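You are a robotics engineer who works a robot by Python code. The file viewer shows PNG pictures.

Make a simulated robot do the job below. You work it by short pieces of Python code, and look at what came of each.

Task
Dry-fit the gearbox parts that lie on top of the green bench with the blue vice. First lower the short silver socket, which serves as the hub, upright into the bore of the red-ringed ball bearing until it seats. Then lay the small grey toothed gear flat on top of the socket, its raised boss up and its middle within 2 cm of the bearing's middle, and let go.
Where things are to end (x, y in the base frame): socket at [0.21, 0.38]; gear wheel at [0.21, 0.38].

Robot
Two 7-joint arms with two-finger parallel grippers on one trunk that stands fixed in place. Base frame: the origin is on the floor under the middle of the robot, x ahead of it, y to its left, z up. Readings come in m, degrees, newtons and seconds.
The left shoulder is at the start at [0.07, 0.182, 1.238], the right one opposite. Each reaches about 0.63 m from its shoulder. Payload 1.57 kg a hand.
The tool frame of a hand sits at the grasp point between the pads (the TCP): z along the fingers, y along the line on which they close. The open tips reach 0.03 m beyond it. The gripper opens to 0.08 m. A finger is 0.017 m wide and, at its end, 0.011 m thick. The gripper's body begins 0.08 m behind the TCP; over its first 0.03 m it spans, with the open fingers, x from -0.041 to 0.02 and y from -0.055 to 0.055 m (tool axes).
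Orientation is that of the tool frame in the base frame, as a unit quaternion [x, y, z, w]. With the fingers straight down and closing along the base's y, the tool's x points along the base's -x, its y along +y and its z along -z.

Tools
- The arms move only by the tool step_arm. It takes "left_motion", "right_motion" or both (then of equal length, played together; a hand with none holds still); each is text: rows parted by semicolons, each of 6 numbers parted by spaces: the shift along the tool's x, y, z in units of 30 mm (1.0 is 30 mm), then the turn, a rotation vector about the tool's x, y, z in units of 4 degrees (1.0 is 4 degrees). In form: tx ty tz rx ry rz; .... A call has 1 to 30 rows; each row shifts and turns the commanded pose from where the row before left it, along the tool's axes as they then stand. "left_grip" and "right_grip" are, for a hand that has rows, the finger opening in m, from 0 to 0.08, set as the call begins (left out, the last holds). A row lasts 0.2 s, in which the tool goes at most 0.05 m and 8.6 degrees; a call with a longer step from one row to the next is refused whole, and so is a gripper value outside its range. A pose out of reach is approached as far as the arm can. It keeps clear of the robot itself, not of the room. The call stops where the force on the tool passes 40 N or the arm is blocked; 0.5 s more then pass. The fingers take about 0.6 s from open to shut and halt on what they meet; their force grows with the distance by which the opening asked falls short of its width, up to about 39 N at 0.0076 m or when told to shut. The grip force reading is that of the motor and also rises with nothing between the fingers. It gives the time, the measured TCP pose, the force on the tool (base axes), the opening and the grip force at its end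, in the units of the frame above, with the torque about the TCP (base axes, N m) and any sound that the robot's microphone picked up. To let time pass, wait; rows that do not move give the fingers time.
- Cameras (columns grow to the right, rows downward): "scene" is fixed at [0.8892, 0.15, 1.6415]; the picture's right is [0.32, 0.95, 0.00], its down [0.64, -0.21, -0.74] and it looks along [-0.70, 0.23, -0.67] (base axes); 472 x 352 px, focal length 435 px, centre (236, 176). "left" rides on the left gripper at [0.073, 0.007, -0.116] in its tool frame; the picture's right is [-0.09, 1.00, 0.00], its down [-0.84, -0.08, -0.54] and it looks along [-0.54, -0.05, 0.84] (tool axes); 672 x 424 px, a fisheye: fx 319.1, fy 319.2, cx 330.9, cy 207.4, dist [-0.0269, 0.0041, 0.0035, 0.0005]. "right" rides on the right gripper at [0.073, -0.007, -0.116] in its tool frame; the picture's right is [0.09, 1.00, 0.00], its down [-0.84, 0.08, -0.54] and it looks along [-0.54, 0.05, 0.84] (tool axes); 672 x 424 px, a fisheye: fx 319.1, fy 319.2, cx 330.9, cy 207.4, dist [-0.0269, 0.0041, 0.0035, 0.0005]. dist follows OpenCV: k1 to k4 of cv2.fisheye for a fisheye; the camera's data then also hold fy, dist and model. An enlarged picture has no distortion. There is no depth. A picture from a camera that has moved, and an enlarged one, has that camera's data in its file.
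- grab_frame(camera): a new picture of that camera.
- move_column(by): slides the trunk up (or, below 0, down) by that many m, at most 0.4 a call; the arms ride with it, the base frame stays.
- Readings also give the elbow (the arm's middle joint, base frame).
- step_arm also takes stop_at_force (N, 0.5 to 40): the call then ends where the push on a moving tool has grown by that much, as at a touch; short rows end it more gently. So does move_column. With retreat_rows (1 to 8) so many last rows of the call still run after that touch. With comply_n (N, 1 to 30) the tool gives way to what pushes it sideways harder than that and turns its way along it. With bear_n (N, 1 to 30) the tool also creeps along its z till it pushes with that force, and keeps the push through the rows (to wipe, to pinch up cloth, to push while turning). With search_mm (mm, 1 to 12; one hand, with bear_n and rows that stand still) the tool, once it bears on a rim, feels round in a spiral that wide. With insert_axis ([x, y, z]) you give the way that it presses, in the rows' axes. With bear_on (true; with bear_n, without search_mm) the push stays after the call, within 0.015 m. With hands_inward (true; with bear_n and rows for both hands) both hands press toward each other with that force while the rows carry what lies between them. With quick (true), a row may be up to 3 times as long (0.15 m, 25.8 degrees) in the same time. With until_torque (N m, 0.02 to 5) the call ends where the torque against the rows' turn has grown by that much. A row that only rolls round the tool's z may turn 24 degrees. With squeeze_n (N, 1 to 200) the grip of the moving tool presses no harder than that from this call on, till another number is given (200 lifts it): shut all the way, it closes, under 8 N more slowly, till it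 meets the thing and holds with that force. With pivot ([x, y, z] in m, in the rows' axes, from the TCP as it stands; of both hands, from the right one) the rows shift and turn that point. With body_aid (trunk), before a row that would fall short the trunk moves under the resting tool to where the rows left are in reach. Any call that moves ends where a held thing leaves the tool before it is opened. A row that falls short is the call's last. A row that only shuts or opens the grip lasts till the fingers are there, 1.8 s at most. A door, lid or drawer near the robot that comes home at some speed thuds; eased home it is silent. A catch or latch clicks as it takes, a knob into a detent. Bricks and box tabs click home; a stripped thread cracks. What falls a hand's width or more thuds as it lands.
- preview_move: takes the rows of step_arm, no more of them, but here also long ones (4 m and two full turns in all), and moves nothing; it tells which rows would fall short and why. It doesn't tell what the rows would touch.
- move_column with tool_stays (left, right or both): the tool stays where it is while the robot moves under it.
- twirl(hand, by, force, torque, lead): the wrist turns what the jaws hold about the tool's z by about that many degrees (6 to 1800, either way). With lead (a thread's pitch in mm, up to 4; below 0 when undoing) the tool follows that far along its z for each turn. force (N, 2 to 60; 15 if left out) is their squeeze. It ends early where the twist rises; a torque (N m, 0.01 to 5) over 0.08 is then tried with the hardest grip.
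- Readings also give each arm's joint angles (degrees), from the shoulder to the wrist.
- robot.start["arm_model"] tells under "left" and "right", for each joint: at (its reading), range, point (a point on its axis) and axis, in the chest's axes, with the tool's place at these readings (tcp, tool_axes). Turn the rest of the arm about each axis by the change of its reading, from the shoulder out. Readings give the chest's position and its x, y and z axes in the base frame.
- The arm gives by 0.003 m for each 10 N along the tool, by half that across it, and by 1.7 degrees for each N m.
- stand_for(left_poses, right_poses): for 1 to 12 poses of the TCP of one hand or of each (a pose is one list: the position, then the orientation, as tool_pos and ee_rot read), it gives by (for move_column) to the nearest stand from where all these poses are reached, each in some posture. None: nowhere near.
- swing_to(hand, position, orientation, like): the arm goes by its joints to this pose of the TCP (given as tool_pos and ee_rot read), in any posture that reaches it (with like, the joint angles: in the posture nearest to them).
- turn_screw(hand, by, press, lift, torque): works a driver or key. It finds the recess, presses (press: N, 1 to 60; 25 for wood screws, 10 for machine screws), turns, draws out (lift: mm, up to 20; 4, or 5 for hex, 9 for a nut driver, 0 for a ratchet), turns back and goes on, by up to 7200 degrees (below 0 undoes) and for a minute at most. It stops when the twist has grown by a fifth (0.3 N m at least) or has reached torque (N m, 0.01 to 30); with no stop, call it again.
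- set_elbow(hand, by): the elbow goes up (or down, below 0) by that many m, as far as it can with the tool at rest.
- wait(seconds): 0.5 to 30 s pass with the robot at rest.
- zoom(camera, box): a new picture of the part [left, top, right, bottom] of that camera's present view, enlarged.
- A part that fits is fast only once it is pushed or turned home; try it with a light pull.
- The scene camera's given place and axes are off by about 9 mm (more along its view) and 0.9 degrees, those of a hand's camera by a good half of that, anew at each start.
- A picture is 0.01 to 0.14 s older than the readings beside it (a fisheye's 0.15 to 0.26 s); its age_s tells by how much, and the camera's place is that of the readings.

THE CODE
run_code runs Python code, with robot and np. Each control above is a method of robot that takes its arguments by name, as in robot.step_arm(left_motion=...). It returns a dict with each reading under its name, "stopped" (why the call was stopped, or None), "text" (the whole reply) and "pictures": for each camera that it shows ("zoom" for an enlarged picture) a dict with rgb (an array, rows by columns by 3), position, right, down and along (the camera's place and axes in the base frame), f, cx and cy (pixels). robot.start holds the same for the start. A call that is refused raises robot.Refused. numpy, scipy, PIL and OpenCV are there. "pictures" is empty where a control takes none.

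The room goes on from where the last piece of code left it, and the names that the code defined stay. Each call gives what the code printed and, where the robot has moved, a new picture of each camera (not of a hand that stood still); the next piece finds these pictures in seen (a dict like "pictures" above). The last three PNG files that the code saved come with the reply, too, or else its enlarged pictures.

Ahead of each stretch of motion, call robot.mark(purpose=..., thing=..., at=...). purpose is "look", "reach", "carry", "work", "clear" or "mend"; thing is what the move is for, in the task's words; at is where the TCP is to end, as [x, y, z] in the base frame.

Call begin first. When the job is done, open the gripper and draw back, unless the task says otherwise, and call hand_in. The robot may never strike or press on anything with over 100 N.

Request:
begin()

```text
The code runs in /workdir/runs/start0.
t: 0.0
left_tool_pos: [0.2646, 0.3371, 1.1029]
left_ee_rot: [-0.001, 1.0, 0.0, 0.0]
left_wrist_force: [0.6, -0.8, -0.4]
left_torque: [0.02, 0.0, 0.05]
left_gripper_width: 0.08
left_grasp_force: 0.0
left_joint angles: [17.7, 114.6, -13.7, 117.4, 113.1, -84.0, 19.5]
left_elbow: [0.0652, 0.3825, 1.3246]
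right_tool_pos: [0.2772, 0.0162, 1.149]
right_ee_rot: [0.001, 1.0, 0.001, 0.0]
right_wrist_force: [-0.4, 0.3, 0.9]
right_torque: [0.02, 0.0, 0.0]
right_gripper_width: 0.0801
right_grasp_force: 0.1
right_joint angles: [117.0, 7.6, -86.1, 98.4, -62.5, 92.9, -87.5]
right_elbow: [0.2643, -0.1891, 1.3408]
trunk travel left (down, up): [-0.875, 0.065]
chest position: [0.0022, 0.0021, 1.2376]
chest axes: [[1.0, 0.0, -0.0018], [0.0, 1.0, -0.0018], [0.0018, 0.0018, 1.0]]
at 0 s; pictures: scene, right, left
```

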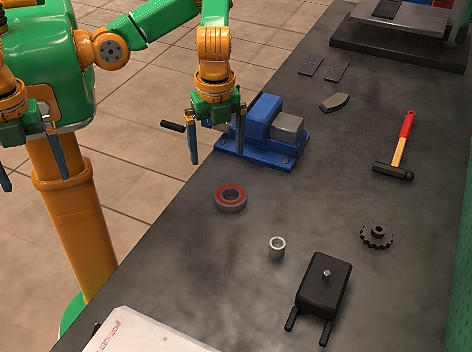

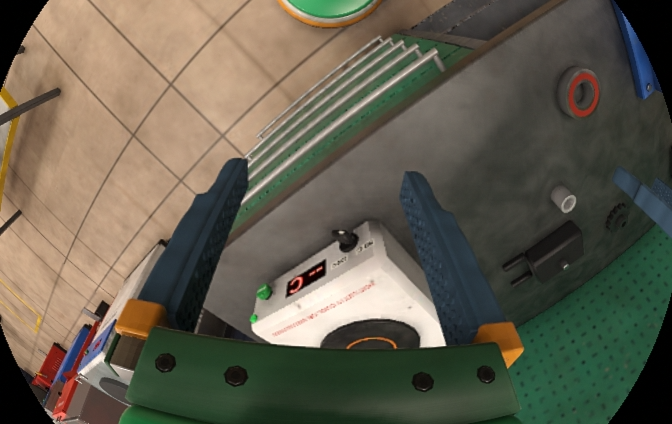

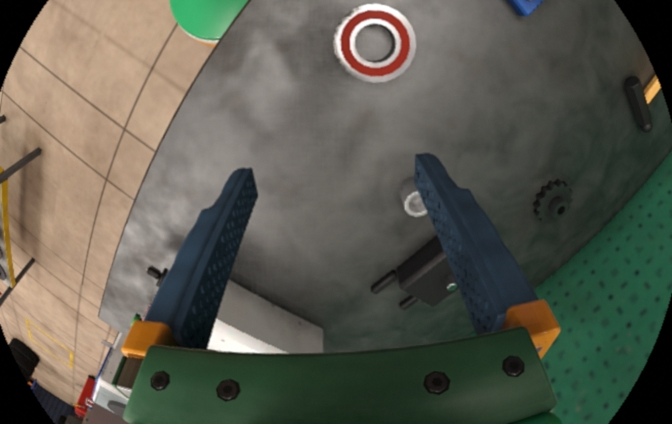

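```python
import numpy as np, cv2, json
from PIL import Image
print({k:(v if k not in ('pictures',) else None) for k,v in robot.start.items()})
for c,p in robot.start['pictures'].items():
    print(c,{k:v for k,v in p.items() if k!='rgb'})
z1=robot.zoom(camera='scene',box=[200,170,300,270])
z2=robot.zoom(camera='scene',box=[340,195,415,270])
z3=robot.zoom(camera='left',box=[315,0,435,100])
for z in (z1,z2,z3):
    print(z['text']); print({k:v for k,v in z['pictures']['zoom'].items() if k!='rgb'}, z['pictures']['zoom']['rgb'].shape)
```

```text
{'stopped': None, 'text': 't: 0.0\nleft_tool_pos: [0.2646, 0.3371, 1.1029]\nleft_ee_rot: [-0.001, 1.0, 0.0, 0.0]\nleft_wrist_force: [0.6, -0.8, -0.4]\nleft_torque: [0.02, 0.0, 0.05]\nleft_gripper_width: 0.08\nleft_grasp_force: 0.0\nleft_joint angles: [17.7, 114.6, -13.7, 117.4, 113.1, -84.0, 19.5]\nleft_elbow: [0.0652, 0.3825, 1.3246]\nright_tool_pos: [0.2772, 0.0162, 1.149]\nright_ee_rot: [0.001, 1.0, 0.001, 0.0]\nright_wrist_force: [-0.4, 0.3, 0.9]\nright_torque: [0.02, 0.0, 0.0]\nright_gripper_width: 0.0801\nright_grasp_force: 0.1\nright_joint angles: [117.0, 7.6, -86.1, 98.4, -62.5, 92.9, -87.5]\nright_elbow: [0.2643, -0.1891, 1.3408]\ntrunk travel left (down, up): [-0.875, 0.065]\nchest position: [0.0022, 0.0021, 1.2376]\nchest axes: [[1.0, 0.0, -0.0018], [0.0, 1.0, -0.0018], [0.0018, 0.0018, 1.0]]', 't': 0.0, 'left_tool_pos': [0.2646, 0.3371, 1.1029], 'left_ee_rot': [-0.001, 1.0, 0.0, 0.0], 'left_wrist_force': [0.6, -0.8, -0.4], 'left_torque': [0.02, 0.0, 0.05], 'left_gripper_width': 0.08, 'left_grasp_force': 0.0, 'left_joint angles': [17.7, 114.6, -13.7, 117.4, 113.1, -84.0, 19.5], 'left_elbow': [0.0652, 0.3825, 1.3246], 'right_tool_pos': [0.2772, 0.0162, 1.149], 'right_ee_rot': [0.001, 1.0, 0.001, 0.0], 'right_wrist_force':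 [-0.4, 0.3, 0.9], 'right_torque': [0.02, 0.0, 0.0], 'right_gripper_width': 0.0801, 'right_grasp_force': 0.1, 'right_joint angles': [117.0, 7.6, -86.1, 98.4, -62.5, 92.9, -87.5], 'right_elbow': [0.2643, -0.1891, 1.3408], 'trunk travel left (down, up)': [-0.875, 0.065], 'chest position': [0.0022, 0.0021, 1.2376], 'chest axes': [[1.0, 0.0, -0.0018], [0.0, 1.0, -0.0018], [0.0018, 0.0018, 1.0]], 'pictures': None, 'arm_model': {'left': {'at': [17.66, 114.57, -13.71, 117.38, 113.12, -84.01, 19.53], 'range': [[-66.0, 170.0], [-23.0, 147.0], [-147.0, 147.0], [2.0, 144.0], [-164.0, 164.0], [-115.0, 115.0], [-172.0, 172.0]], 'point': [[0.0678, 0.1275, 0.0002], [0.0678, 0.1797, 0.0003], [0.0595, 0.2393, 0.0263], [0.0623, 0.3804, 0.0892], [0.1305, 0.3782, 0.0914], [0.2591, 0.3329, 0.0775], [0.2594, 0.3331, 0.0225]], 'axis': [[0.0, -1.0, -0.0018], [0.9523, -0.0006, 0.3051], [0.1269, -0.9087, -0.3977], [0.0439, 0.4057, -0.9129], [-0.9383, 0.3305, 0.1018], [-0.3327, -0.943, -0.0049], [-0.0041, -0.0038, 1.0]], 'slides': [False, False, False, False, False, False, False], 'tcp': [0.26, 0.3336, -0.1325], 'tool_axes': [[-1.0, -0.0017, -0.0041], [-0.0017, 1.0, 0.0038], [0.0041, 0.0038, -1.0]]}, 'right': {'at': [116.96, 7.61, -86.11, 98.41, -62.49, 92.9, -87.45], 'range': [[-66.0, 170.0], [-23.0, 147.0], [-147.0, 147.0], [2.0, 144.0], [-164.0, 164.0], [-115.0, 115.0], [-172.0, 172.0]], 'point': [[0.0678, -0.1321, -0.0003], [0.0678, -0.1843, -0.0004], [0.1257, -0.193, 0.0291], [0.2625, -0.1913, 0.1008], [0.2796, -0.1266, 0.1147], [0.2736, 0.0101, 0.1222], [0.2738, 0.0104, 0.0672]], 'axis': [[0.0, -1.0, -0.0018], [0.4549, 0.0016, -0.8905], [0.8827, -0.1333, 0.4507], [-0.4619, -0.0689, 0.8843], [-0.0433, 0.9975, 0.0551], [-0.9991, -0.0432, -0.0029], [0.0027, 0.0046, -1.0]], 'slides': [False, False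, False, False, False, False, False], 'tcp': [0.2742, 0.0111, -0.0878], 'tool_axes': [[-1.0, 0.0013, -0.0027], [0.0013, 1.0, 0.0046], [0.0027, 0.0046, -1.0]]}}}
scene {'position': array([0.8892, 0.15  , 1.6415]), 'right': array([0.3165, 0.9486, 0.    ]), 'down': array([ 0.639 , -0.2132, -0.739 ]), 'along': array([-0.7011,  0.2339, -0.6737]), 'f': 435.4, 'cx': 236.0, 'cy': 176.0, 'age_s': 0.079}
right {'position': array([0.2053, 0.0098, 1.2651]), 'right': array([-9.120e-02,  9.959e-01,  9.000e-04]), 'down': array([0.8368, 0.0761, 0.5422]), 'along': array([ 0.5399,  0.0502, -0.8403]), 'f': 319.1, 'cx': 330.9, 'cy': 207.4, 'fy': 319.2, 'dist': array([-0.0269,  0.0041,  0.0035,  0.0005]), 'model': 'fisheye', 'age_s': 0.203}
left {'position': array([0.1922, 0.3434, 1.2198]), 'right': array([9.000e-02, 9.959e-01, 9.000e-04]), 'down': array([ 0.8371, -0.0762,  0.5417]), 'along': array([ 0.5396, -0.0481, -0.8406]), 'f': 319.1, 'cx': 330.9, 'cy': 207.4, 'fy': 319.2, 'dist': array([-0.0269,  0.0041,  0.0035,  0.0005]), 'model': 'fisheye', 'age_s': 0.224}
3.52 times; it has an f, cx and cy of its own
{'position': array([0.8892, 0.15  , 1.6415]), 'right': array([0.3165, 0.9486, 0.    ]), 'down': array([ 0.639 , -0.2132, -0.739 ]), 'along': array([-0.7011,  0.2339, -0.6737]), 'f': 1532.6, 'cx': 186.7, 'cy': 21.1, 'age_s': 0.079} (352, 472, 3)
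4.69 times; it has an f, cx and cy of its own
{'position': array([0.8892, 0.15  , 1.6415]), 'right': array([0.3165, 0.9486, 0.    ]), 'down': array([ 0.639 , -0.2132, -0.739 ]), 'along': array([-0.7011,  0.2339, -0.6737]), 'f': 2043.5, 'cx': -428.1, 'cy': -89.2, 'age_s': 0.079} (352, 472, 3)
4.52 times; it has an f, cx and cy of its own
{'position': array([0.1922, 0.3434, 1.2198]), 'right': array([9.000e-02, 9.959e-01, 9.000e-04]), 'down': array([ 0.8371, -0.0762,  0.5417]), 'along': array([ 0.5396, -0.0481, -0.8406]), 'f': 1443.5, 'cx': 85.0, 'cy': 1173.9, 'age_s': 0.224} (672, 672, 3)
at 0 s; pictures: 002_zoom.png, 003_zoom.png, 004_zoom.png
```

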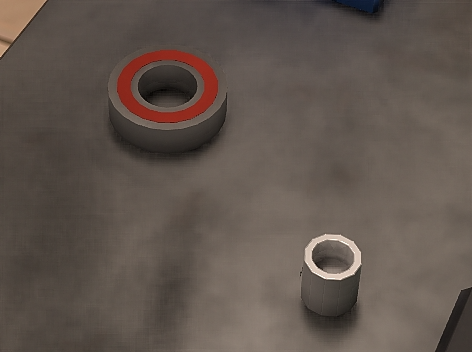

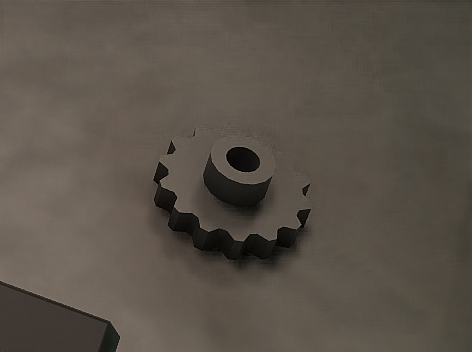

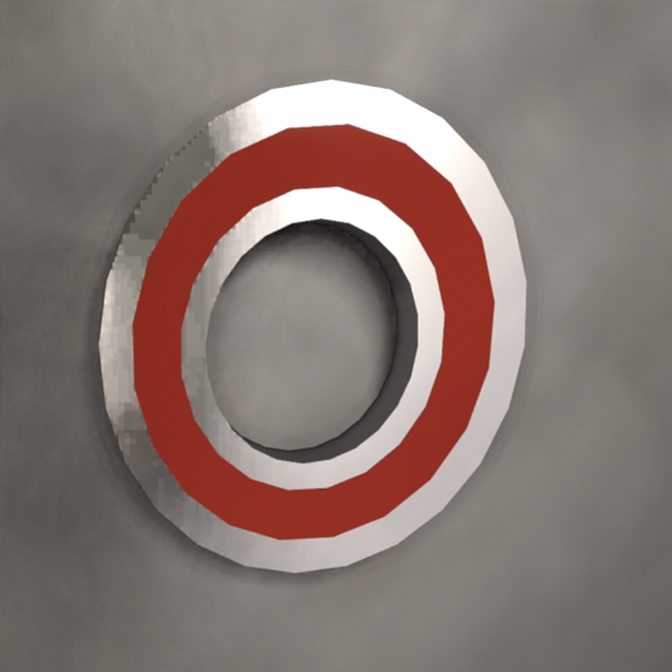

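```python
Z={'sb':z1['pictures']['zoom'],'sg':z2['pictures']['zoom'],'lb':z3['pictures']['zoom']}
Z['rb']=robot.zoom(camera='right',box=[545,58,615,128])['pictures']['zoom']
Z['rs']=robot.zoom(camera='right',box=[530,165,600,235])['pictures']['zoom']
Z['ls']=robot.zoom(camera='left',box=[380,162,450,232])['pictures']['zoom']
Z['lg']=robot.zoom(camera='left',box=[518,166,588,236])['pictures']['zoom']
Z['rg']=robot.zoom(camera='right',box=[582,182,652,252])['pictures']['zoom']
for k in Z: print(k,{a:b for a,b in Z[k].items() if a!='rgb'},Z[k]['rgb'].shape)
def save(name,*ims):
    h=max(i.shape[0] for i in ims)
    Image.fromarray(np.hstack([np.pad(i,((0,h-i.shape[0]),(0,0),(0,0))) for i in ims]).astype(np.uint8)).save(name)
save('a.png',Z['rb']['rgb'],Z['rs']['rgb'])
save('b.png',Z['ls']['rgb'])
save('c.png',Z['lg']['rgb'],Z['rg']['rgb'])
```

```text
sb {'position': array([0.8892, 0.15  , 1.6415]), 'right': array([0.3165, 0.9486, 0.    ]), 'down': array([ 0.639 , -0.2132, -0.739 ]), 'along': array([-0.7011,  0.2339, -0.6737]), 'f': 1532.6, 'cx': 186.7, 'cy': 21.1, 'age_s': 0.079} (352, 472, 3)
sg {'position': array([0.8892, 0.15  , 1.6415]), 'right': array([0.3165, 0.9486, 0.    ]), 'down': array([ 0.639 , -0.2132, -0.739 ]), 'along': array([-0.7011,  0.2339, -0.6737]), 'f': 2043.5, 'cx': -428.1, 'cy': -89.2, 'age_s': 0.079} (352, 472, 3)
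lb {'position': array([0.1922, 0.3434, 1.2198]), 'right': array([9.000e-02, 9.959e-01, 9.000e-04]), 'down': array([ 0.8371, -0.0762,  0.5417]), 'along': array([ 0.5396, -0.0481, -0.8406]), 'f': 1443.5, 'cx': 85.0, 'cy': 1173.9, 'age_s': 0.224} (672, 672, 3)
rb {'position': array([0.2053, 0.0098, 1.2651]), 'right': array([-9.120e-02,  9.959e-01,  9.000e-04]), 'down': array([0.8368, 0.0761, 0.5422]), 'along': array([ 0.5399,  0.0502, -0.8403]), 'f': 1069.0, 'cx': -887.5, 'cy': 910.2, 'age_s': 0.203} (672, 672, 3)
rs {'position': array([0.2053, 0.0098, 1.2651]), 'right': array([-9.120e-02,  9.959e-01,  9.000e-04]), 'down': array([0.8368, 0.0761, 0.5422]), 'along': array([ 0.5399,  0.0502, -0.8403]), 'f': 1541.1, 'cx': -1124.5, 'cy': 385.8, 'age_s': 0.203} (672, 672, 3)
ls {'position': array([0.1922, 0.3434, 1.2198]), 'right': array([9.000e-02, 9.959e-01, 9.000e-04]), 'down': array([ 0.8371, -0.0762,  0.5417]), 'along': array([ 0.5396, -0.0481, -0.8406]), 'f': 2506.8, 'cx': -355.2, 'cy': 423.2, 'age_s': 0.224} (672, 672, 3)
lg {'position': array([0.1922, 0.3434, 1.2198]), 'right': array([9.000e-02, 9.959e-01, 9.000e-04]), 'down': array([ 0.8371, -0.0762,  0.5417]), 'along': array([ 0.5396, -0.0481, -0.8406]), 'f': 1660.2, 'cx': -1115.7, 'cy': 380.7, 'age_s': 0.224} (672, 672, 3)
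rg {'position': array([0.2053, 0.0098, 1.2651]), 'right': array([-9.120e-02,  9.959e-01,  9.000e-04]), 'down': array([0.8368, 0.0761, 0.5422]), 'along': array([ 0.5399,  0.0502, -0.8403]), 'f': 1043.1, 'cx': -1071.1, 'cy': 283.2, 'age_s': 0.203} (672, 672, 3)
at 0 s; pictures: a.png, b.png, c.png
```

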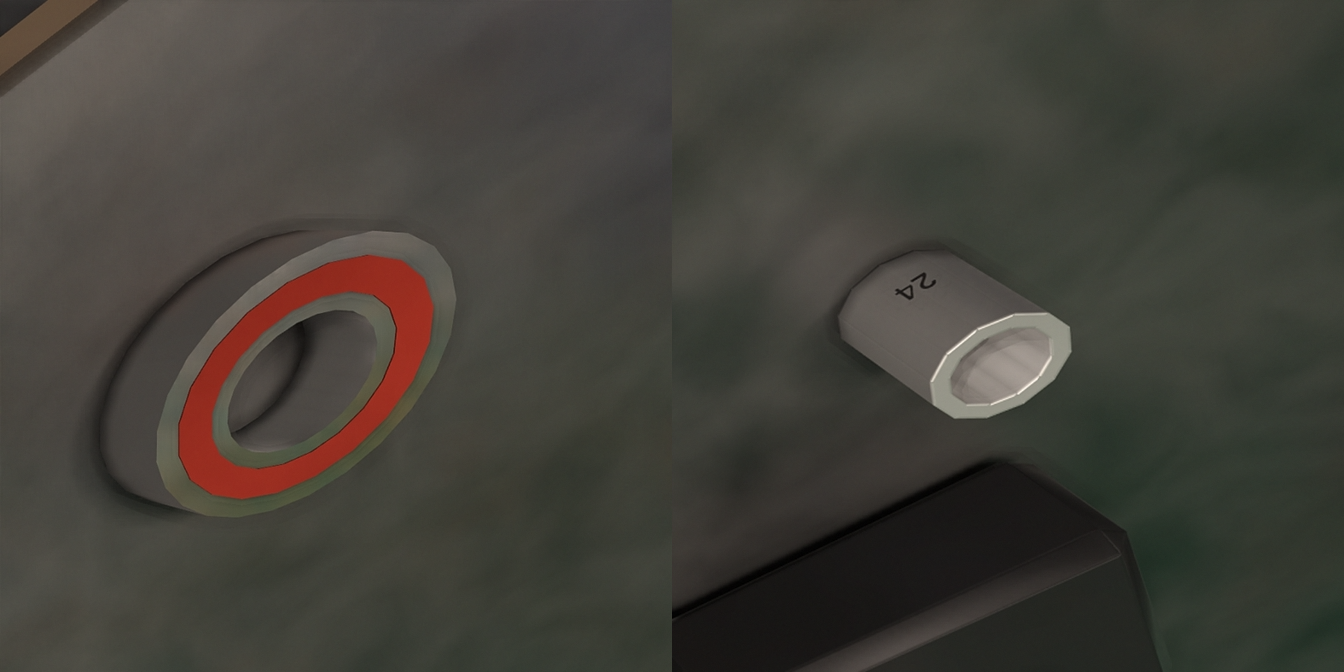

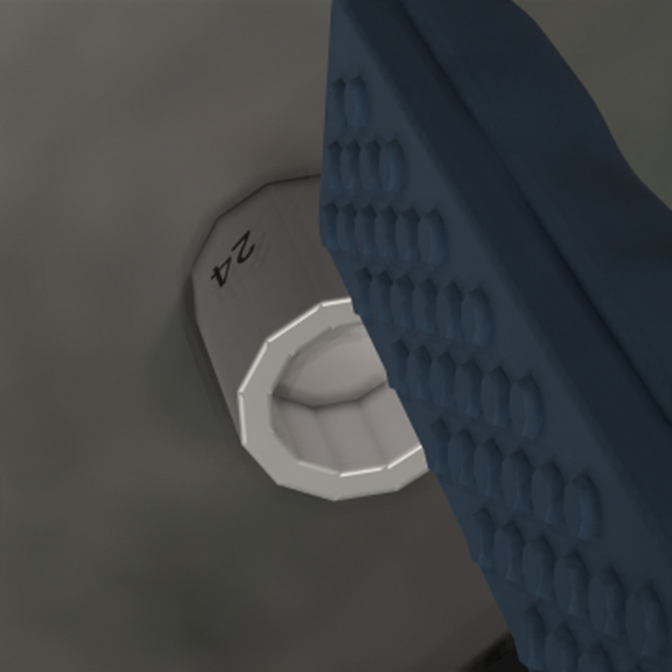

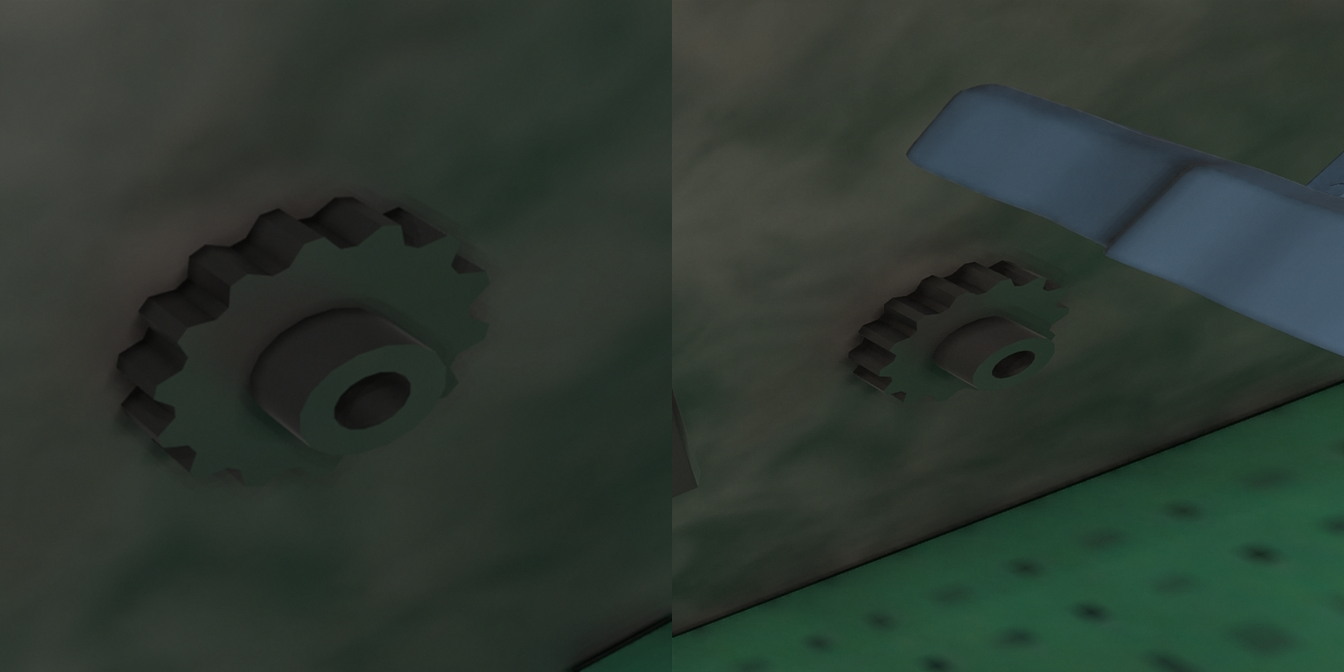

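```python
def ray(p,u,v):
    if p.get('model')=='fisheye':
        K=np.array([[p['f'],0,p['cx']],[0,p['fy'],p['cy']],[0,0,1.]])
        x,y=cv2.fisheye.undistortPoints(np.array([[[u,v]]],float),K,np.array(p['dist'],float))[0,0]
    else:
        x,y=(u-p['cx'])/p['f'],(v-p['cy'])/p['f']
    d=p['along']+x*p['right']+y*p['down']
    return np.array(p['position']),d/np.linalg.norm(d)
def tri(obs):
    A=np.zeros((3,3));b=np.zeros(3);R=[ray(*o) for o in obs]
    for o,d in R:
        M=np.eye(3)-np.outer(d,d);A+=M;b+=M@o
    X=np.linalg.solve(A,b)
    return X,[np.round((np.eye(3)-np.outer(d,d))@(o-X)*1000,1) for o,d in R]
def onz(p,u,v,z):
    o,d=ray(p,u,v);return o+d*(z-o[2])/d[2]
def proj(p,X):
    X=np.atleast_2d(X)-p['position']
    c=np.stack([X@p['right'],X@p['down'],X@p['along']],1)
    if p.get('model')=='fisheye':
        K=np.array([[p['f'],0,p['cx']],[0,p['fy'],p['cy']],[0,0,1.]])
        return cv2.fisheye.distortPoints((c[:,:2]/c[:,2:]).reshape(-1,1,2),K,np.array(p['dist'],float)).reshape(-1,2)
    return c[:,:2]/c[:,2:]*p['f']+[p['cx'],p['cy']]
np.set_printoptions(precision=4,suppress=True)
ob=[(Z['sb'],167.5,85),(Z['lb'],312,339),(Z['rb'],306,380)]
os_=[(Z['sb'],332.5,256.5),(Z['ls'],347,398),(Z['rs'],1001-672,366)]
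og=[(Z['sg'],242.5,159),(Z['lg'],372.5,401),(Z['rg'],1013-672,364)]
for n,o in (('b',ob),('s',os_),('g',og)):
    print(n,tri(o)); print('   ',tri(o[1:])); print('   ',tri(o[:2]))
```

```text
b (array([0.208 , 0.371 , 0.9222]), [array([-6.7, -4.9,  5. ]), array([ 2.1, 11.5,  1.6]), array([ 4.6, -6.6, -6.6])])
    (array([0.2124, 0.3866, 0.8937]), [array([-0.6, -0. , -0. ]), array([0.6, 0. , 0. ])])
    (array([0.208 , 0.3727, 0.9338]), [array([-1.4, -8.3, -1.2]), array([1.4, 8.3, 1.2])])
s (array([0.3793, 0.4134, 0.9311]), [array([-4.8, -1.5,  3. ]), array([0.9, 8.3, 2.9]), array([ 3.9, -6.8, -5.8])])
    (array([0.3945, 0.4281, 0.9084]), [array([1.8, 0.3, 1.2]), array([-1.8, -0.3, -1.2])])
    (array([0.3764, 0.4156, 0.9378]), [array([-0.3, -4.6, -1.5]), array([0.3, 4.6, 1.5])])
g (array([0.4107, 0.6307, 0.9265]), [array([-4.8,  2.3,  4.9]), array([-0.1,  4.9,  4.8]), array([ 4.9, -7.2, -9.7])])
    (array([0.4346, 0.671 , 0.8929]), [array([2.9, 0.6, 2.8]), array([-2.9, -0.6, -2.8])])
    (array([0.4078, 0.6314, 0.9347]), [array([ 0.1, -0.4, -0.3]), array([-0.1,  0.4,  0.3])])
at 0 s; pictures: none, as the robot has not moved
```

```python
from scipy.spatial.transform import Rotation as Rot
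S0=robot.start
def pose(r,h='left'): return np.array(r[h+'_tool_pos']),Rot.from_quat(r[h+'_ee_rot']).as_matrix()
def zm(cam,box): return robot.zoom(camera=cam,box=[int(round(b)) for b in box])['pictures']['zoom']
Z['lf1']=zm('left',[205,150,275,220]);Z['lf2']=zm('left',[395,138,465,208])
Z['rf1']=zm('right',[195,140,265,210]);Z['rf2']=zm('right',[385,155,455,225])
Z['sf']=zm('scene',[170,100,264,170]);Z['sfr']=zm('scene',[0,125,94,195])
def draw(p,pts,col=(255,0,0),im=None,r=2):
    im=p['rgb'].copy() if im is None else im
    for u,v in proj(p,pts):
        if abs(u)<5000 and abs(v)<5000: cv2.circle(im,(int(round(u)),int(round(v))),r,col,-1)
    return im
tips=np.array([[x,s*y,0.03] for s in(-1,1) for y in(0.04,0.051) for x in(-0.0085,0.0085)])
PL,RL=pose(S0);PR,RR=pose(S0,'right')
tl=PL+tips@RL.T;tr=PR+tips@RR.T
save('a.png',draw(Z['lf1'],tl),draw(Z['lf2'],tl))
save('b.png',draw(Z['rf1'],tr),draw(Z['rf2'],tr))
up=lambda im,k=2:cv2.resize(im,None,fx=k,fy=k,interpolation=cv2.INTER_CUBIC)
save('c.png',up(draw(Z['sf'],tl,r=1)),up(draw(Z['sfr'],tr,r=1)))
```

```text
at 0 s; pictures: a.png, b.png, c.png
```

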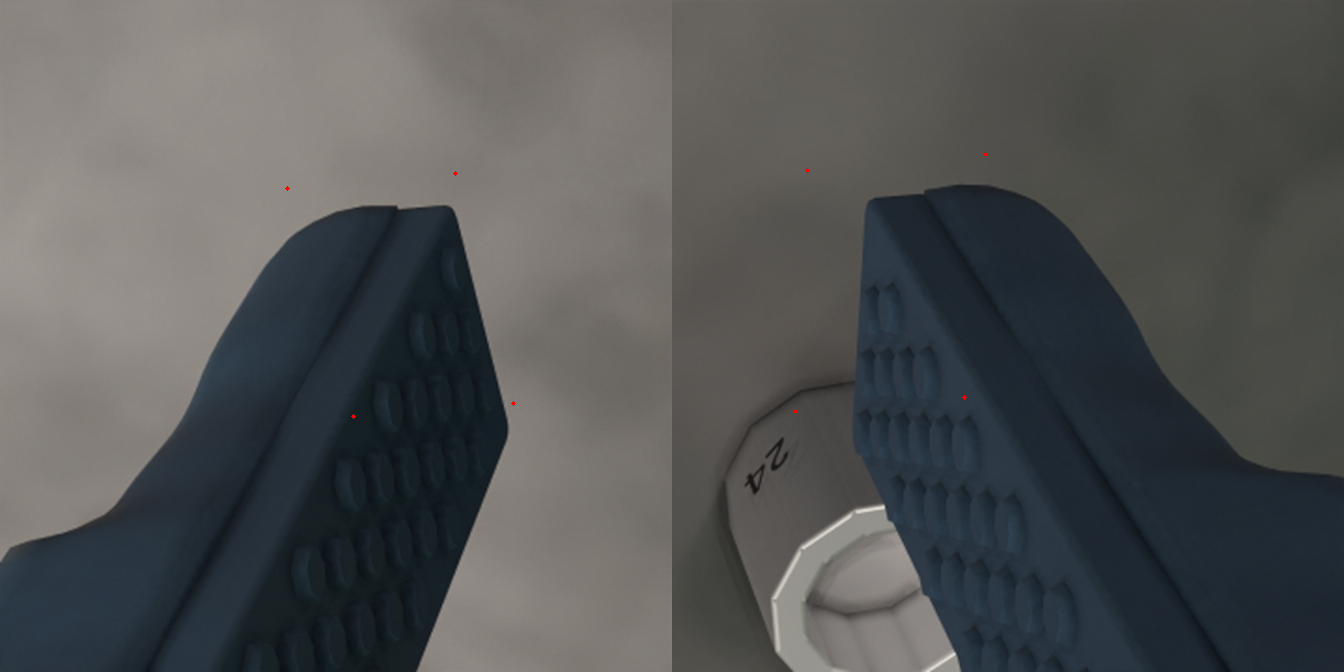

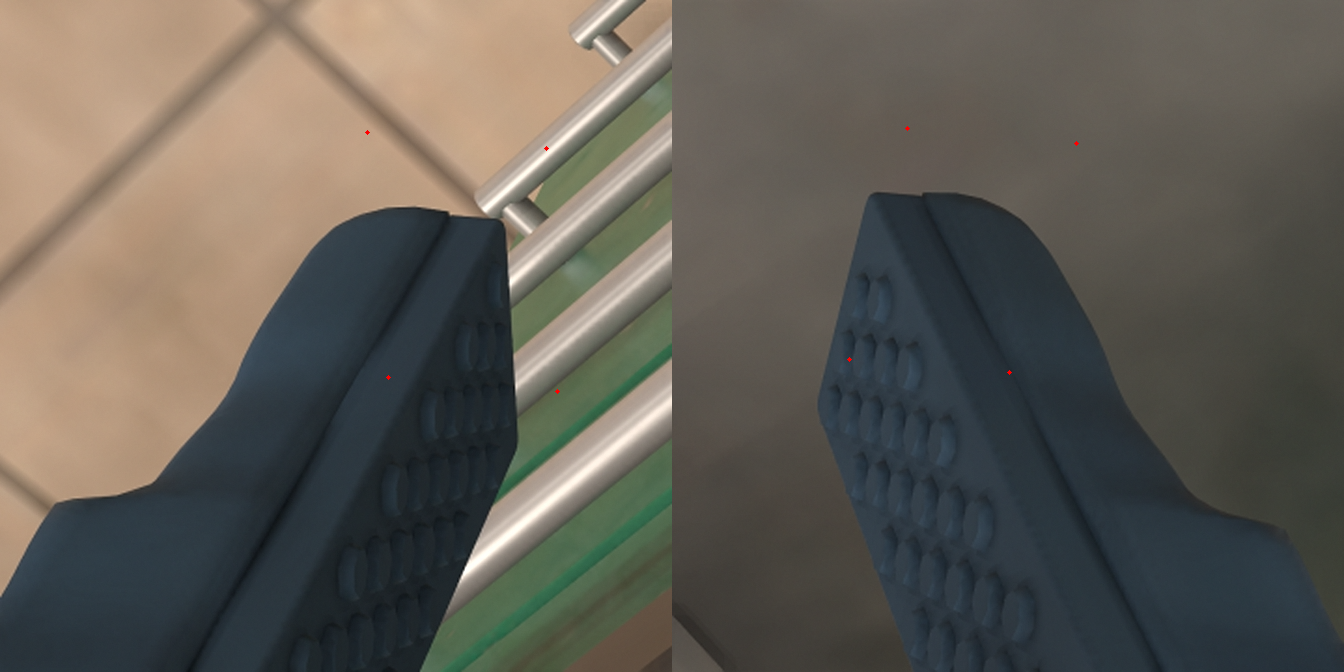

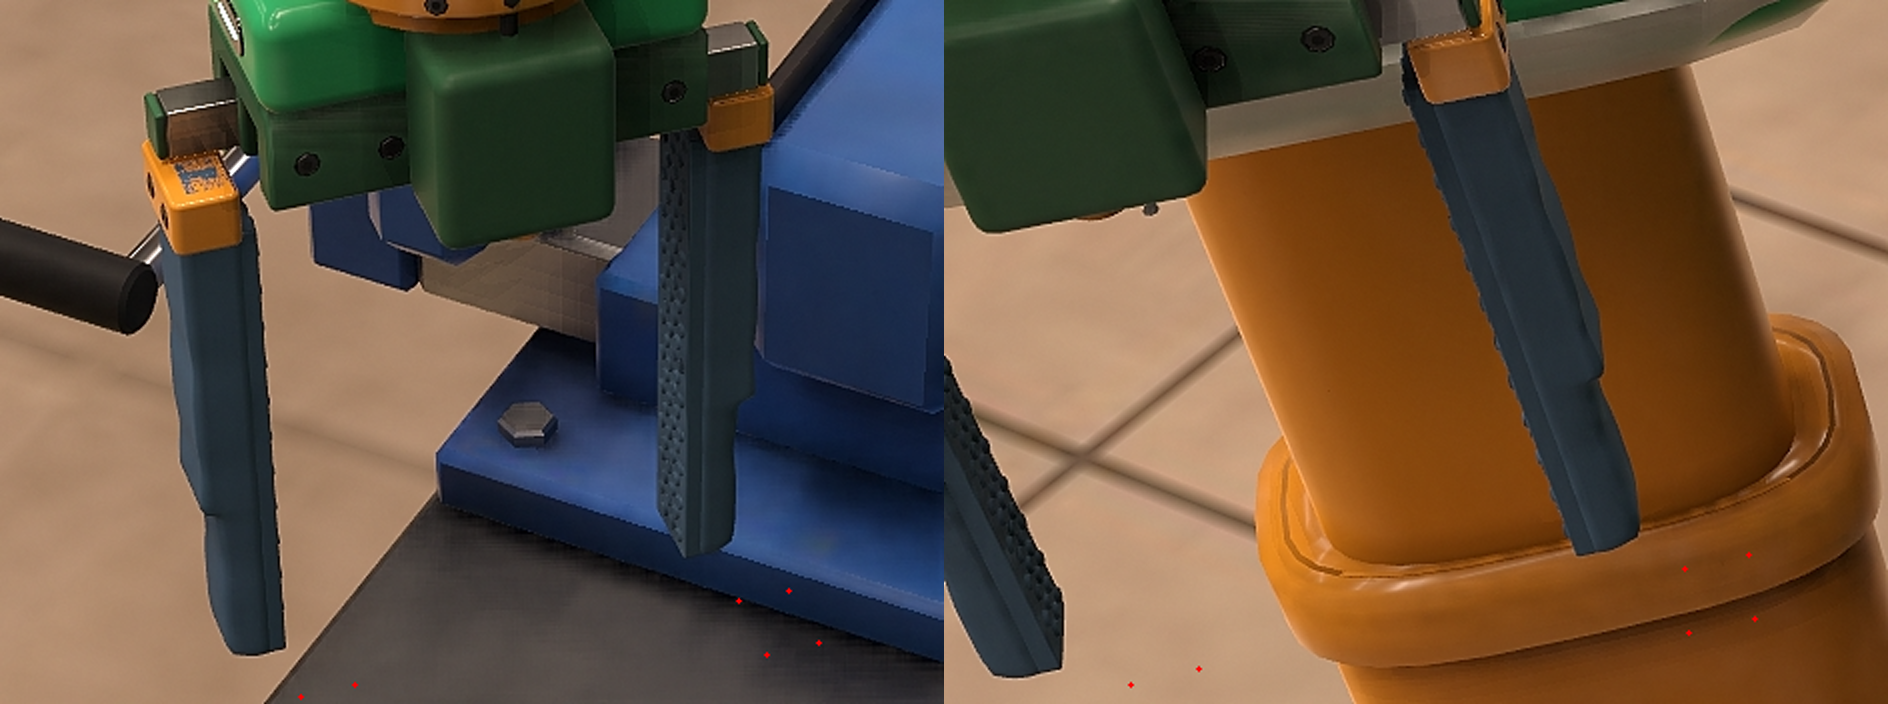

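```python
Z['sk']=zm('scene',[275,245,369,350]);Z['lk']=zm('left',[365,225,465,325]);Z['rk']=zm('right',[495,210,595,310])
Z['sv']=zm('scene',[205,105,320,190]);Z['rv']=zm('right',[600,20,672,110]);Z['lv']=zm('left',[490,0,560,50])
Z['lb1']=zm('left',[140,345,250,415]);Z['lb2']=zm('left',[420,340,530,410])
Z['rb1']=zm('right',[145,335,255,405]);Z['rb2']=zm('right',[400,345,510,415])
save('a.png',up(Z['sk']['rgb']),Z['lk']['rgb'],Z['rk']['rgb'])
save('b.png',up(Z['sv']['rgb']),Z['rv']['rgb'])
Image.fromarray(np.vstack([np.hstack([Z['lb1']['rgb'],Z['lb2']['rgb']]),np.hstack([Z['rb1']['rgb'],Z['rb2']['rgb']])])).save('c.png')
for k in ['sk','lk','rk','sv','rv','lb1','lb2','rb1','rb2']: print(k,Z[k]['rgb'].shape)
```

```text
sk (352, 472, 3)
lk (672, 672, 3)
rk (672, 672, 3)
sv (352, 472, 3)
rv (672, 672, 3)
lb1 (672, 672, 3)
lb2 (672, 672, 3)
rb1 (672, 672, 3)
rb2 (672, 672, 3)
at 0 s; pictures: b.png, c.png
```

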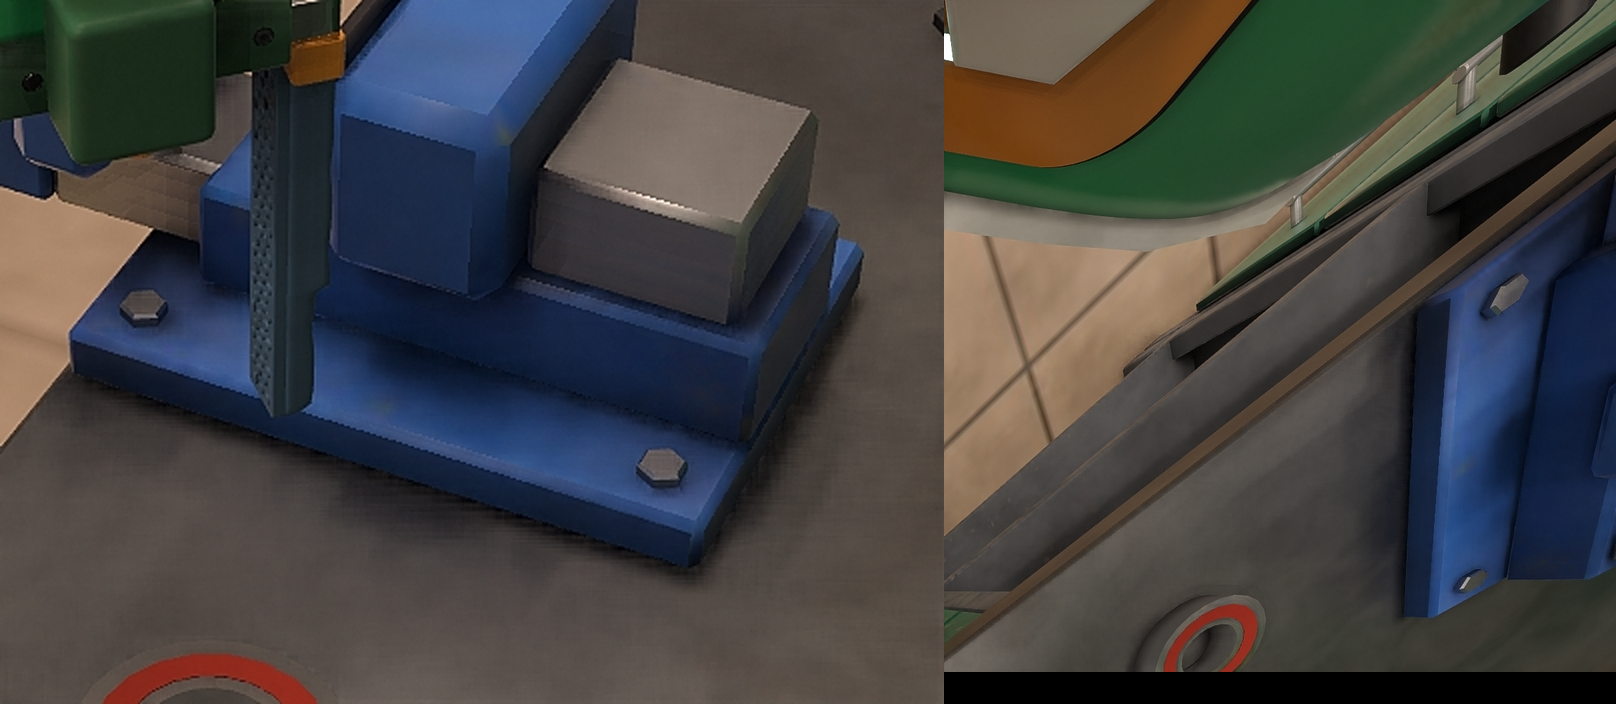

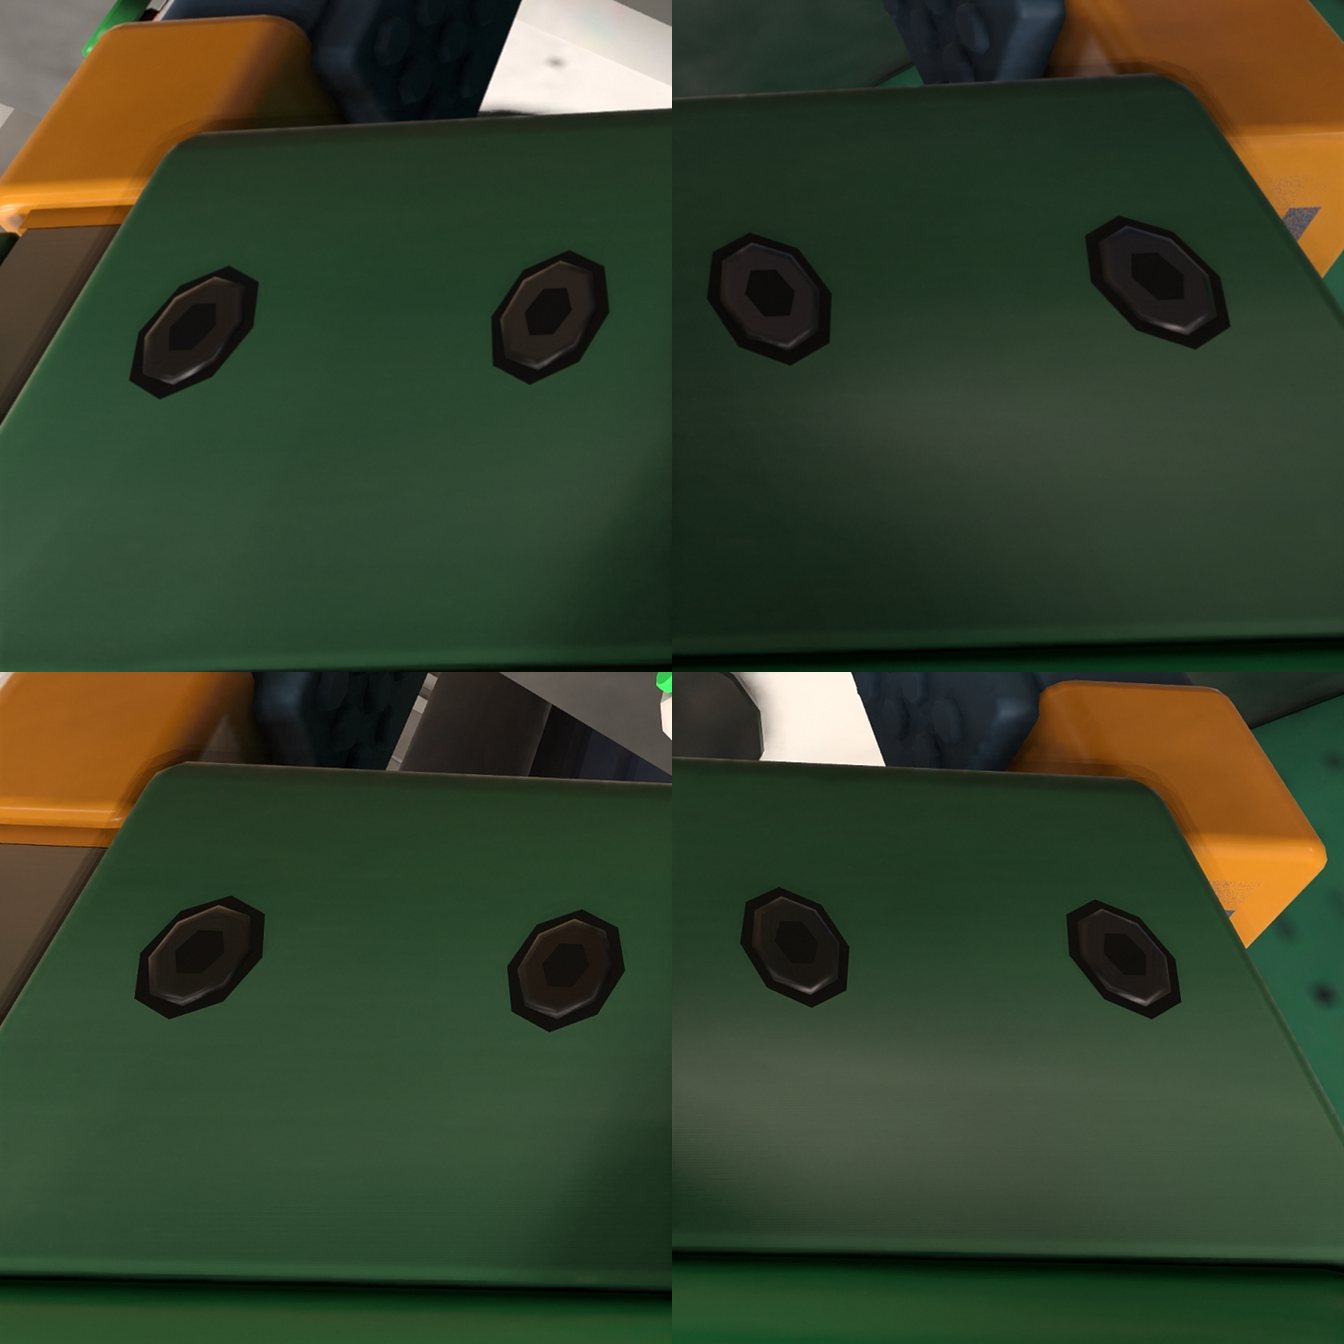

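View /workdir/runs/start0/a.png

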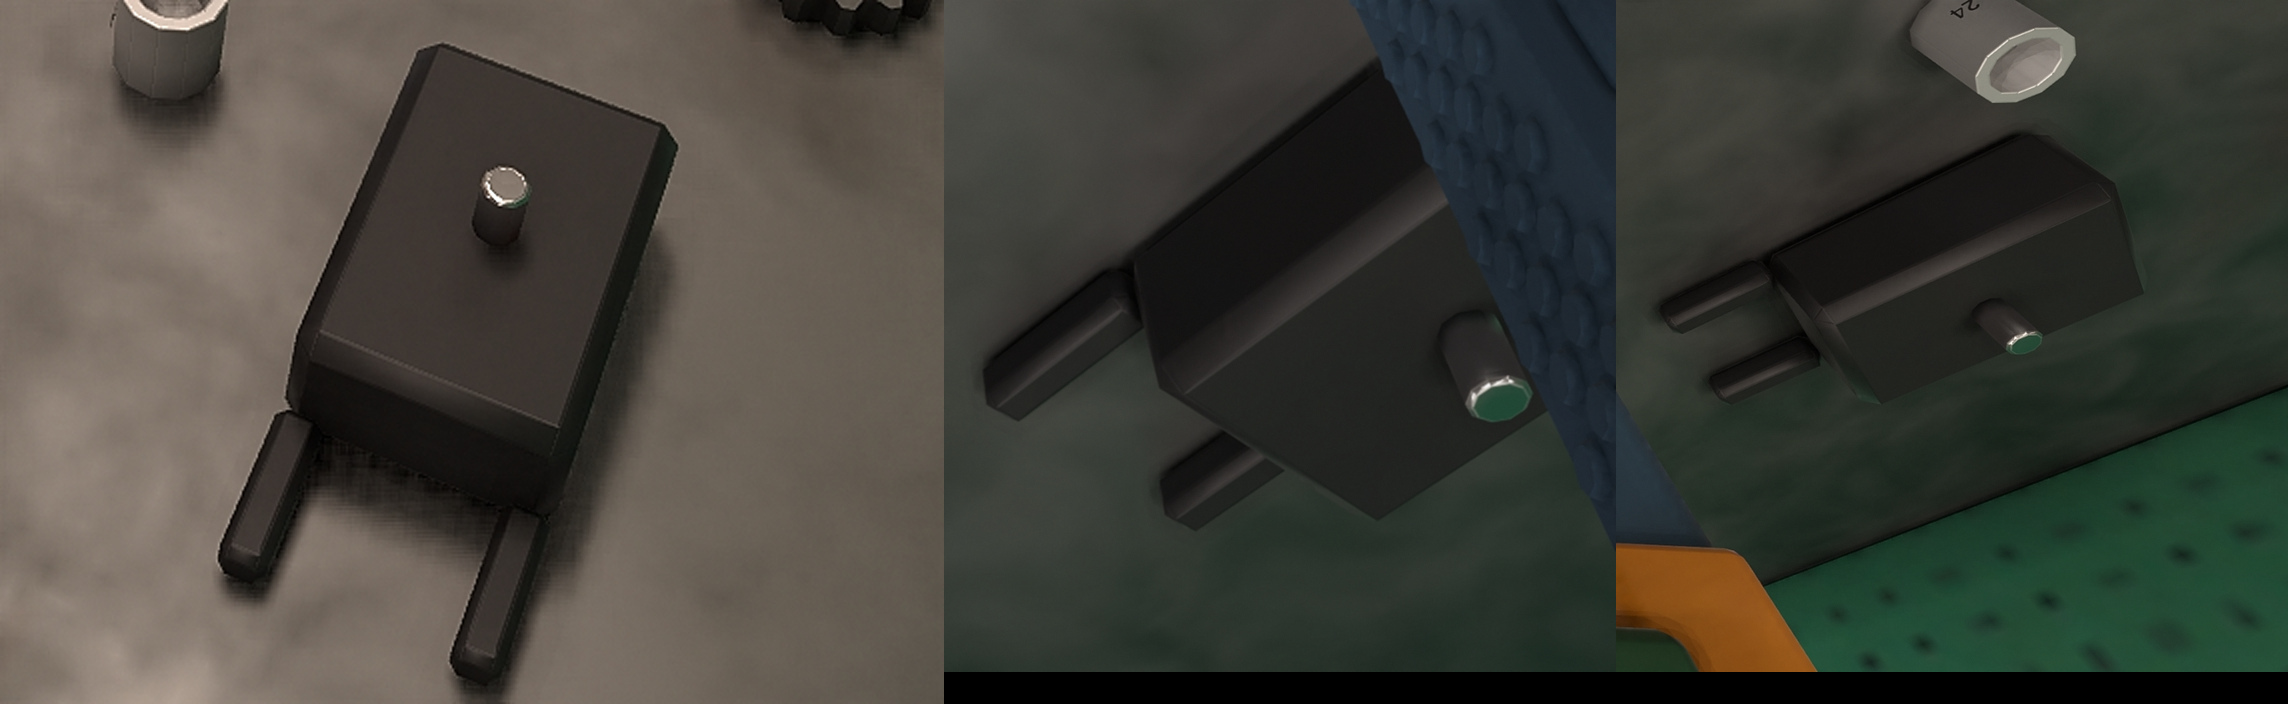

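```python
from scipy.optimize import least_squares
CAMS=['scene','left','right']
def corr(p,d):
    B=np.stack([p['right'],p['down'],p['along']],1)
    U,_,Vt=np.linalg.svd(B);B=U@Vt
    B2=B@Rot.from_rotvec(d[3:]).as_matrix()
    q=dict(p);q['position']=p['position']+B@d[:3];q['right'],q['down'],q['along']=B2.T
    return q
# world obs: (name, cam, pic, u, v, sigma px)
W=[('b','scene',Z['sb'],167.5,85,1),('b','left',Z['lb'],313,336,3),('b','right',Z['rb'],310,377,3),
('s','scene',Z['sb'],332.5,256.5,1),('s','left',Z['ls'],347,398,4),('s','right',Z['rs'],329.5,365.5,2),
('g','scene',Z['sg'],242.5,159,1.3),('g','left',Z['lg'],372.5,401,2),('g','right',Z['rg'],341,364,2),
('k','scene',Z['sk'],505/2,184/2,1),('k','left',Z['lk'],1501-944,400,2),('k','right',Z['rk'],2025-1616,343,2),
('v1','scene',Z['sv'],143/2,304/2,1),('v1','right',Z['rv'],1508-944,293,2),
('v2','scene',Z['sv'],662/2,464/2,1),('v2','right',Z['rv'],1473-944,581,2)]
# tool obs: (fn of tool params, hand pose, cam, pic,u,v,sig)
def tipf(sx,sy,w): return lambda t:np.array([sx*t[0],sy*(w/2+t[2]),t[1]])
def scr(sy,i): return lambda t:np.array([t[3],sy*t[5+i],t[4]])
T=[(tipf(1,-1,.08),(PL,RL),'left',Z['lf1'],453,205,3),(tipf(-1,-1,.08),(PL,RL),'left',Z['lf1'],509,431,3),
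(tipf(1,1,.08),(PL,RL),'left',Z['lf2'],196,198,3),(tipf(-1,1,.08),(PL,RL),'left',Z['lf2'],181,425,4),
(tipf(1,-1,.08),(PR,RR),'right',Z['rf1'],502,218,3),(tipf(-1,-1,.08),(PR,RR),'right',Z['rf1'],518,442,3),
(tipf(1,1,.08),(PR,RR),'right',Z['rf2'],200,192,3),(tipf(-1,1,.08),(PR,RR),'right',Z['rf2'],145,408,3),
(tipf(-1,-1,.08),(PL,RL),'scene',Z['sf'],285/2,648/2,1.5),(tipf(-1,1,.08),(PL,RL),'scene',Z['sf'],685/2,557/2,1.5),(tipf(1,1,.08),(PL,RL),'scene',Z['sf'],659/2,513/2,2),
(tipf(-1,-1,.08),(PR,RR),'scene',Z['sfr'],117/2,667/2,2),(tipf(1,-1,.08),(PR,RR),'scene',Z['sfr'],119/2,605/2,2),(tipf(-1,1,.08),(PR,RR),'scene',Z['sfr'],633/2,555/2,2),
(scr(-1,0),(PL,RL),'left',Z['lb1'],193,327,2),(scr(-1,1),(PL,RL),'left',Z['lb1'],548,312,2),(scr(1,1),(PL,RL),'left',Z['lb2'],98,293,2),(scr(1,0),(PL,RL),'left',Z['lb2'],486,276,2),
(scr(-1,0),(PR,RR),'right',Z['rb1'],199,280,2),(scr(-1,1),(PR,RR),'right',Z['rb1'],565,293,2),(scr(1,1),(PR,RR),'right',Z['rb2'],124,270,2),(scr(1,0),(PR,RR),'right',Z['rb2'],453,282,2)]
t0=np.array([0.0083,0.0295,0.0,0.016,-0.07,0.036,0.02]);ts=np.array([0.0005,0.001,0.0005,0.01,0.02,0.02,0.02])
def ba(W,T,verbose=True):
    names=sorted({w[0] for w in W})
    X0=[tri([(w[2],w[3],w[4]) for w in W if w[0]==n])[0] for n in names]
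    x0=np.concatenate([np.zeros(18),t0,np.ravel(X0)])
    sig=np.concatenate([[.005,.005,.008]+[.009]*3,[.003]*3+[.006]*3,[.003]*3+[.006]*3])
    def res(x):
        D={c:x[6*i:6*i+6] for i,c in enumerate(CAMS)};t=x[18:25];X=dict(zip(names,x[25:].reshape(-1,3)))
        r=[x[:18]/sig,(t-t0)/ts]
        for n,c,p,u,v,s in W: r.append((proj(corr(p,D[c]),X[n])[0]-[u,v])/s)
        for f,(P,R),c,p,u,v,s in T: r.append((proj(corr(p,D[c]),P+R@f(t))[0]-[u,v])/s)
        return np.concatenate(r)
    s=least_squares(res,x0,x_scale=0.01,loss='soft_l1');x=s.x
    sd=np.sqrt(np.diag(np.linalg.inv(s.jac.T@s.jac)))
    D={c:x[6*i:6*i+6] for i,c in enumerate(CAMS)};X=dict(zip(names,x[25:].reshape(-1,3)))
    if verbose:
        for i,c in enumerate(CAMS): print(c,D[c][:3]*1000,np.degrees(D[c][3:]),'sd',np.round(sd[6*i:6*i+3]*1000,1),np.round(np.degrees(sd[6*i+3:6*i+6]),2))
        print('tool',x[18:25])
        for i,n in enumerate(names): print(n,X[n],np.round(sd[25+3*i:28+3*i]*1000,1))
        print(np.round(res(x)[25:],1))
    return D,X,x[18:25]
D,X,tp=ba(W,T)
```

```text
scene [ 1.854   1.5251 10.4588] [-1.0299  0.9505  0.5212] sd [3.5 3.5 1.6] [0.24 0.23 0.11]
left [-1.3577 -1.1962  5.6803] [ 0.2624 -0.1255 -0.024 ] sd [0.2 0.9 1.3] [0.26 0.07 0.09]
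right [ 1.2512 -3.7871 -1.4551] [-0.2365  0.3408  0.3939] sd [0.2 0.9 1.3] [0.25 0.06 0.07]
tool [ 0.008   0.0291  0.0004  0.0199 -0.089   0.0329  0.0181]
b [0.2107 0.3825 0.9045] [0.9 0.6 1.9]
g [0.4209 0.6461 0.9116] [1.  1.3 1.7]
k [0.5017 0.4723 0.9463] [0.9 0.7 1.7]
s [0.3873 0.4232 0.9176] [0.9 0.9 1.5]
v1 [0.0214 0.4245 0.9051] [1.8 1.7 2.5]
v2 [0.1482 0.551  0.9053] [1.7 1.7 2.3]
[ 0.4 -0.9 -0.1 -0.4 -1.1  0.8 -0.7 -0.3  1.8 -0.2 -0.6  0.4  0.1 -0.1
 -0.1 -0.   0.1  0.   0.2  0.2 -0.4  0.1  0.7 -0.3 -0.1  0.4  0.4  0.
 -0.   0.1  0.1  0.  -0.1  0.3  0.  -0.5  0.1 -0.1  0.4  2.   0.5  0.4
 -0.3  0.5 -0.2 -0.5  0.7 -1.5  0.9  0.8 -0.1  0.7 -0.4 -0.9  0.2  0.1
  0.2 -0.5 -0.9  0.  -0.1  0.4  0.1  0.  -0.  -0.2 -0.1 -0.2  0.  -0.3
 -0.1  0.1 -0.1  0.1 -0.   0.2]
at 0 s; pictures: none, as the robot has not moved
```

```python
def C(k): return corr(Z[k],D[{'s':'scene','l':'left','r':'right'}[k[0]]])
def circfit(p,uv,z):
    P=np.array([onz(p,u,v,z) for u,v in uv])[:,:2]
    A=np.c_[2*P,np.ones(len(P))];s=np.linalg.lstsq(A,(P**2).sum(1),rcond=None)[0]
    r=np.sqrt(s[2]+s[0]**2+s[1]**2)
    return s[:2],r,np.round((np.linalg.norm(P-s[:2],axis=1)-r)*1000,2)
print('b outer',circfit(C('lb'),[(332,80),(392,89),(445,119),(490,165),(526,283),(500,420),(410,535),(296,573),(185,540),(110,410),(100,345),(160,175)],X['b'][2]))
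print('b bore',circfit(C('lb'),[(321,219),(380,237),(417,315),(400,395),(357,445),(303,463),(250,447),(207,345),(225,280),(265,235)],X['b'][2]))
print('s outer',circfit(C('ls'),[(324,301),(268,341),(239,394),(243,445),(279,484),(336,500),(399,490)],X['s'][2]))
print('s outer r',circfit(C('rs'),[(345,314),(377,313),(398,327),(399,351),(383,379),(351,404),(315,417),(282,418),(261,403),(259,380),(275,352),(307,328)],X['s'][2]))
print('boss',circfit(C('lg'),[(400,344),(432,351),(447,378),(430,415),(385,447),(340,455),(308,441),(301,412),(330,370)],X['g'][2]))
def circ(c,r,z,n=48): 
    a=np.linspace(0,2*np.pi,n,endpoint=False);return np.c_[c[0]+r*np.cos(a),c[1]+r*np.sin(a),np.full(n,z)]
def zfit(p,c,r,uv):
    out=[]
    for u,v in uv:
        f=lambda z:np.linalg.norm(onz(p,u,v,z[0])[:2]-c[:2])-r
        out.append(least_squares(f,[0.87]).x[0])
    return np.round(out,4)
print('sock bottom',zfit(C('rs'),X['s'],0.0162,[(174,292),(205,265),(240,250)]),zfit(C('ls'),X['s'],0.0162,[(217,217),(268,183)]))
print('bearing bottom',zfit(C('rb'),X['b'],0.036,[(135,345),(185,287),(245,243)]))
print('boss bottom',zfit(C('lg'),X['g'],0.0135,[(275,340),(310,316)]))
```

```text
b outer (array([0.2125, 0.3823]), np.float64(0.039561332108806656), array([ 0.04,  0.21,  0.13,  0.46, -0.09, -0.67, -0.12,  0.13,  0.81,
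       -0.5 , -0.01, -0.41]))
b bore (array([0.2123, 0.3822]), np.float64(0.019686787451769956), array([-0.12,  0.41, -0.01, -0.37, -0.09,  0.18,  0.31, -0.24, -0.14,
        0.07]))
s outer (array([0.3876, 0.4243]), np.float64(0.017228880379448048), array([ 0.12, -0.18, -0.04,  0.13,  0.03, -0.07, -0.  ]))
s outer r (array([0.3875, 0.4234]), np.float64(0.017255123272945455), array([-0.26, -0.01,  0.08, -0.08,  0.16,  0.15, -0.2 , -0.06, -0.12,
        0.07,  0.32, -0.06]))
boss (array([0.4208, 0.6462]), np.float64(0.014584539126436886), array([-0.11, -0.31, -0.16,  0.22,  0.41, -0.14, -0.52, -0.03,  0.6 ]))
sock bottom [0.8805 0.8811 0.8622] [0.8814 0.8813]
bearing bottom [0.8783 0.8779 0.8712]
boss bottom [0.872  0.8744]
at 0 s; pictures: none, as the robot has not moved
```

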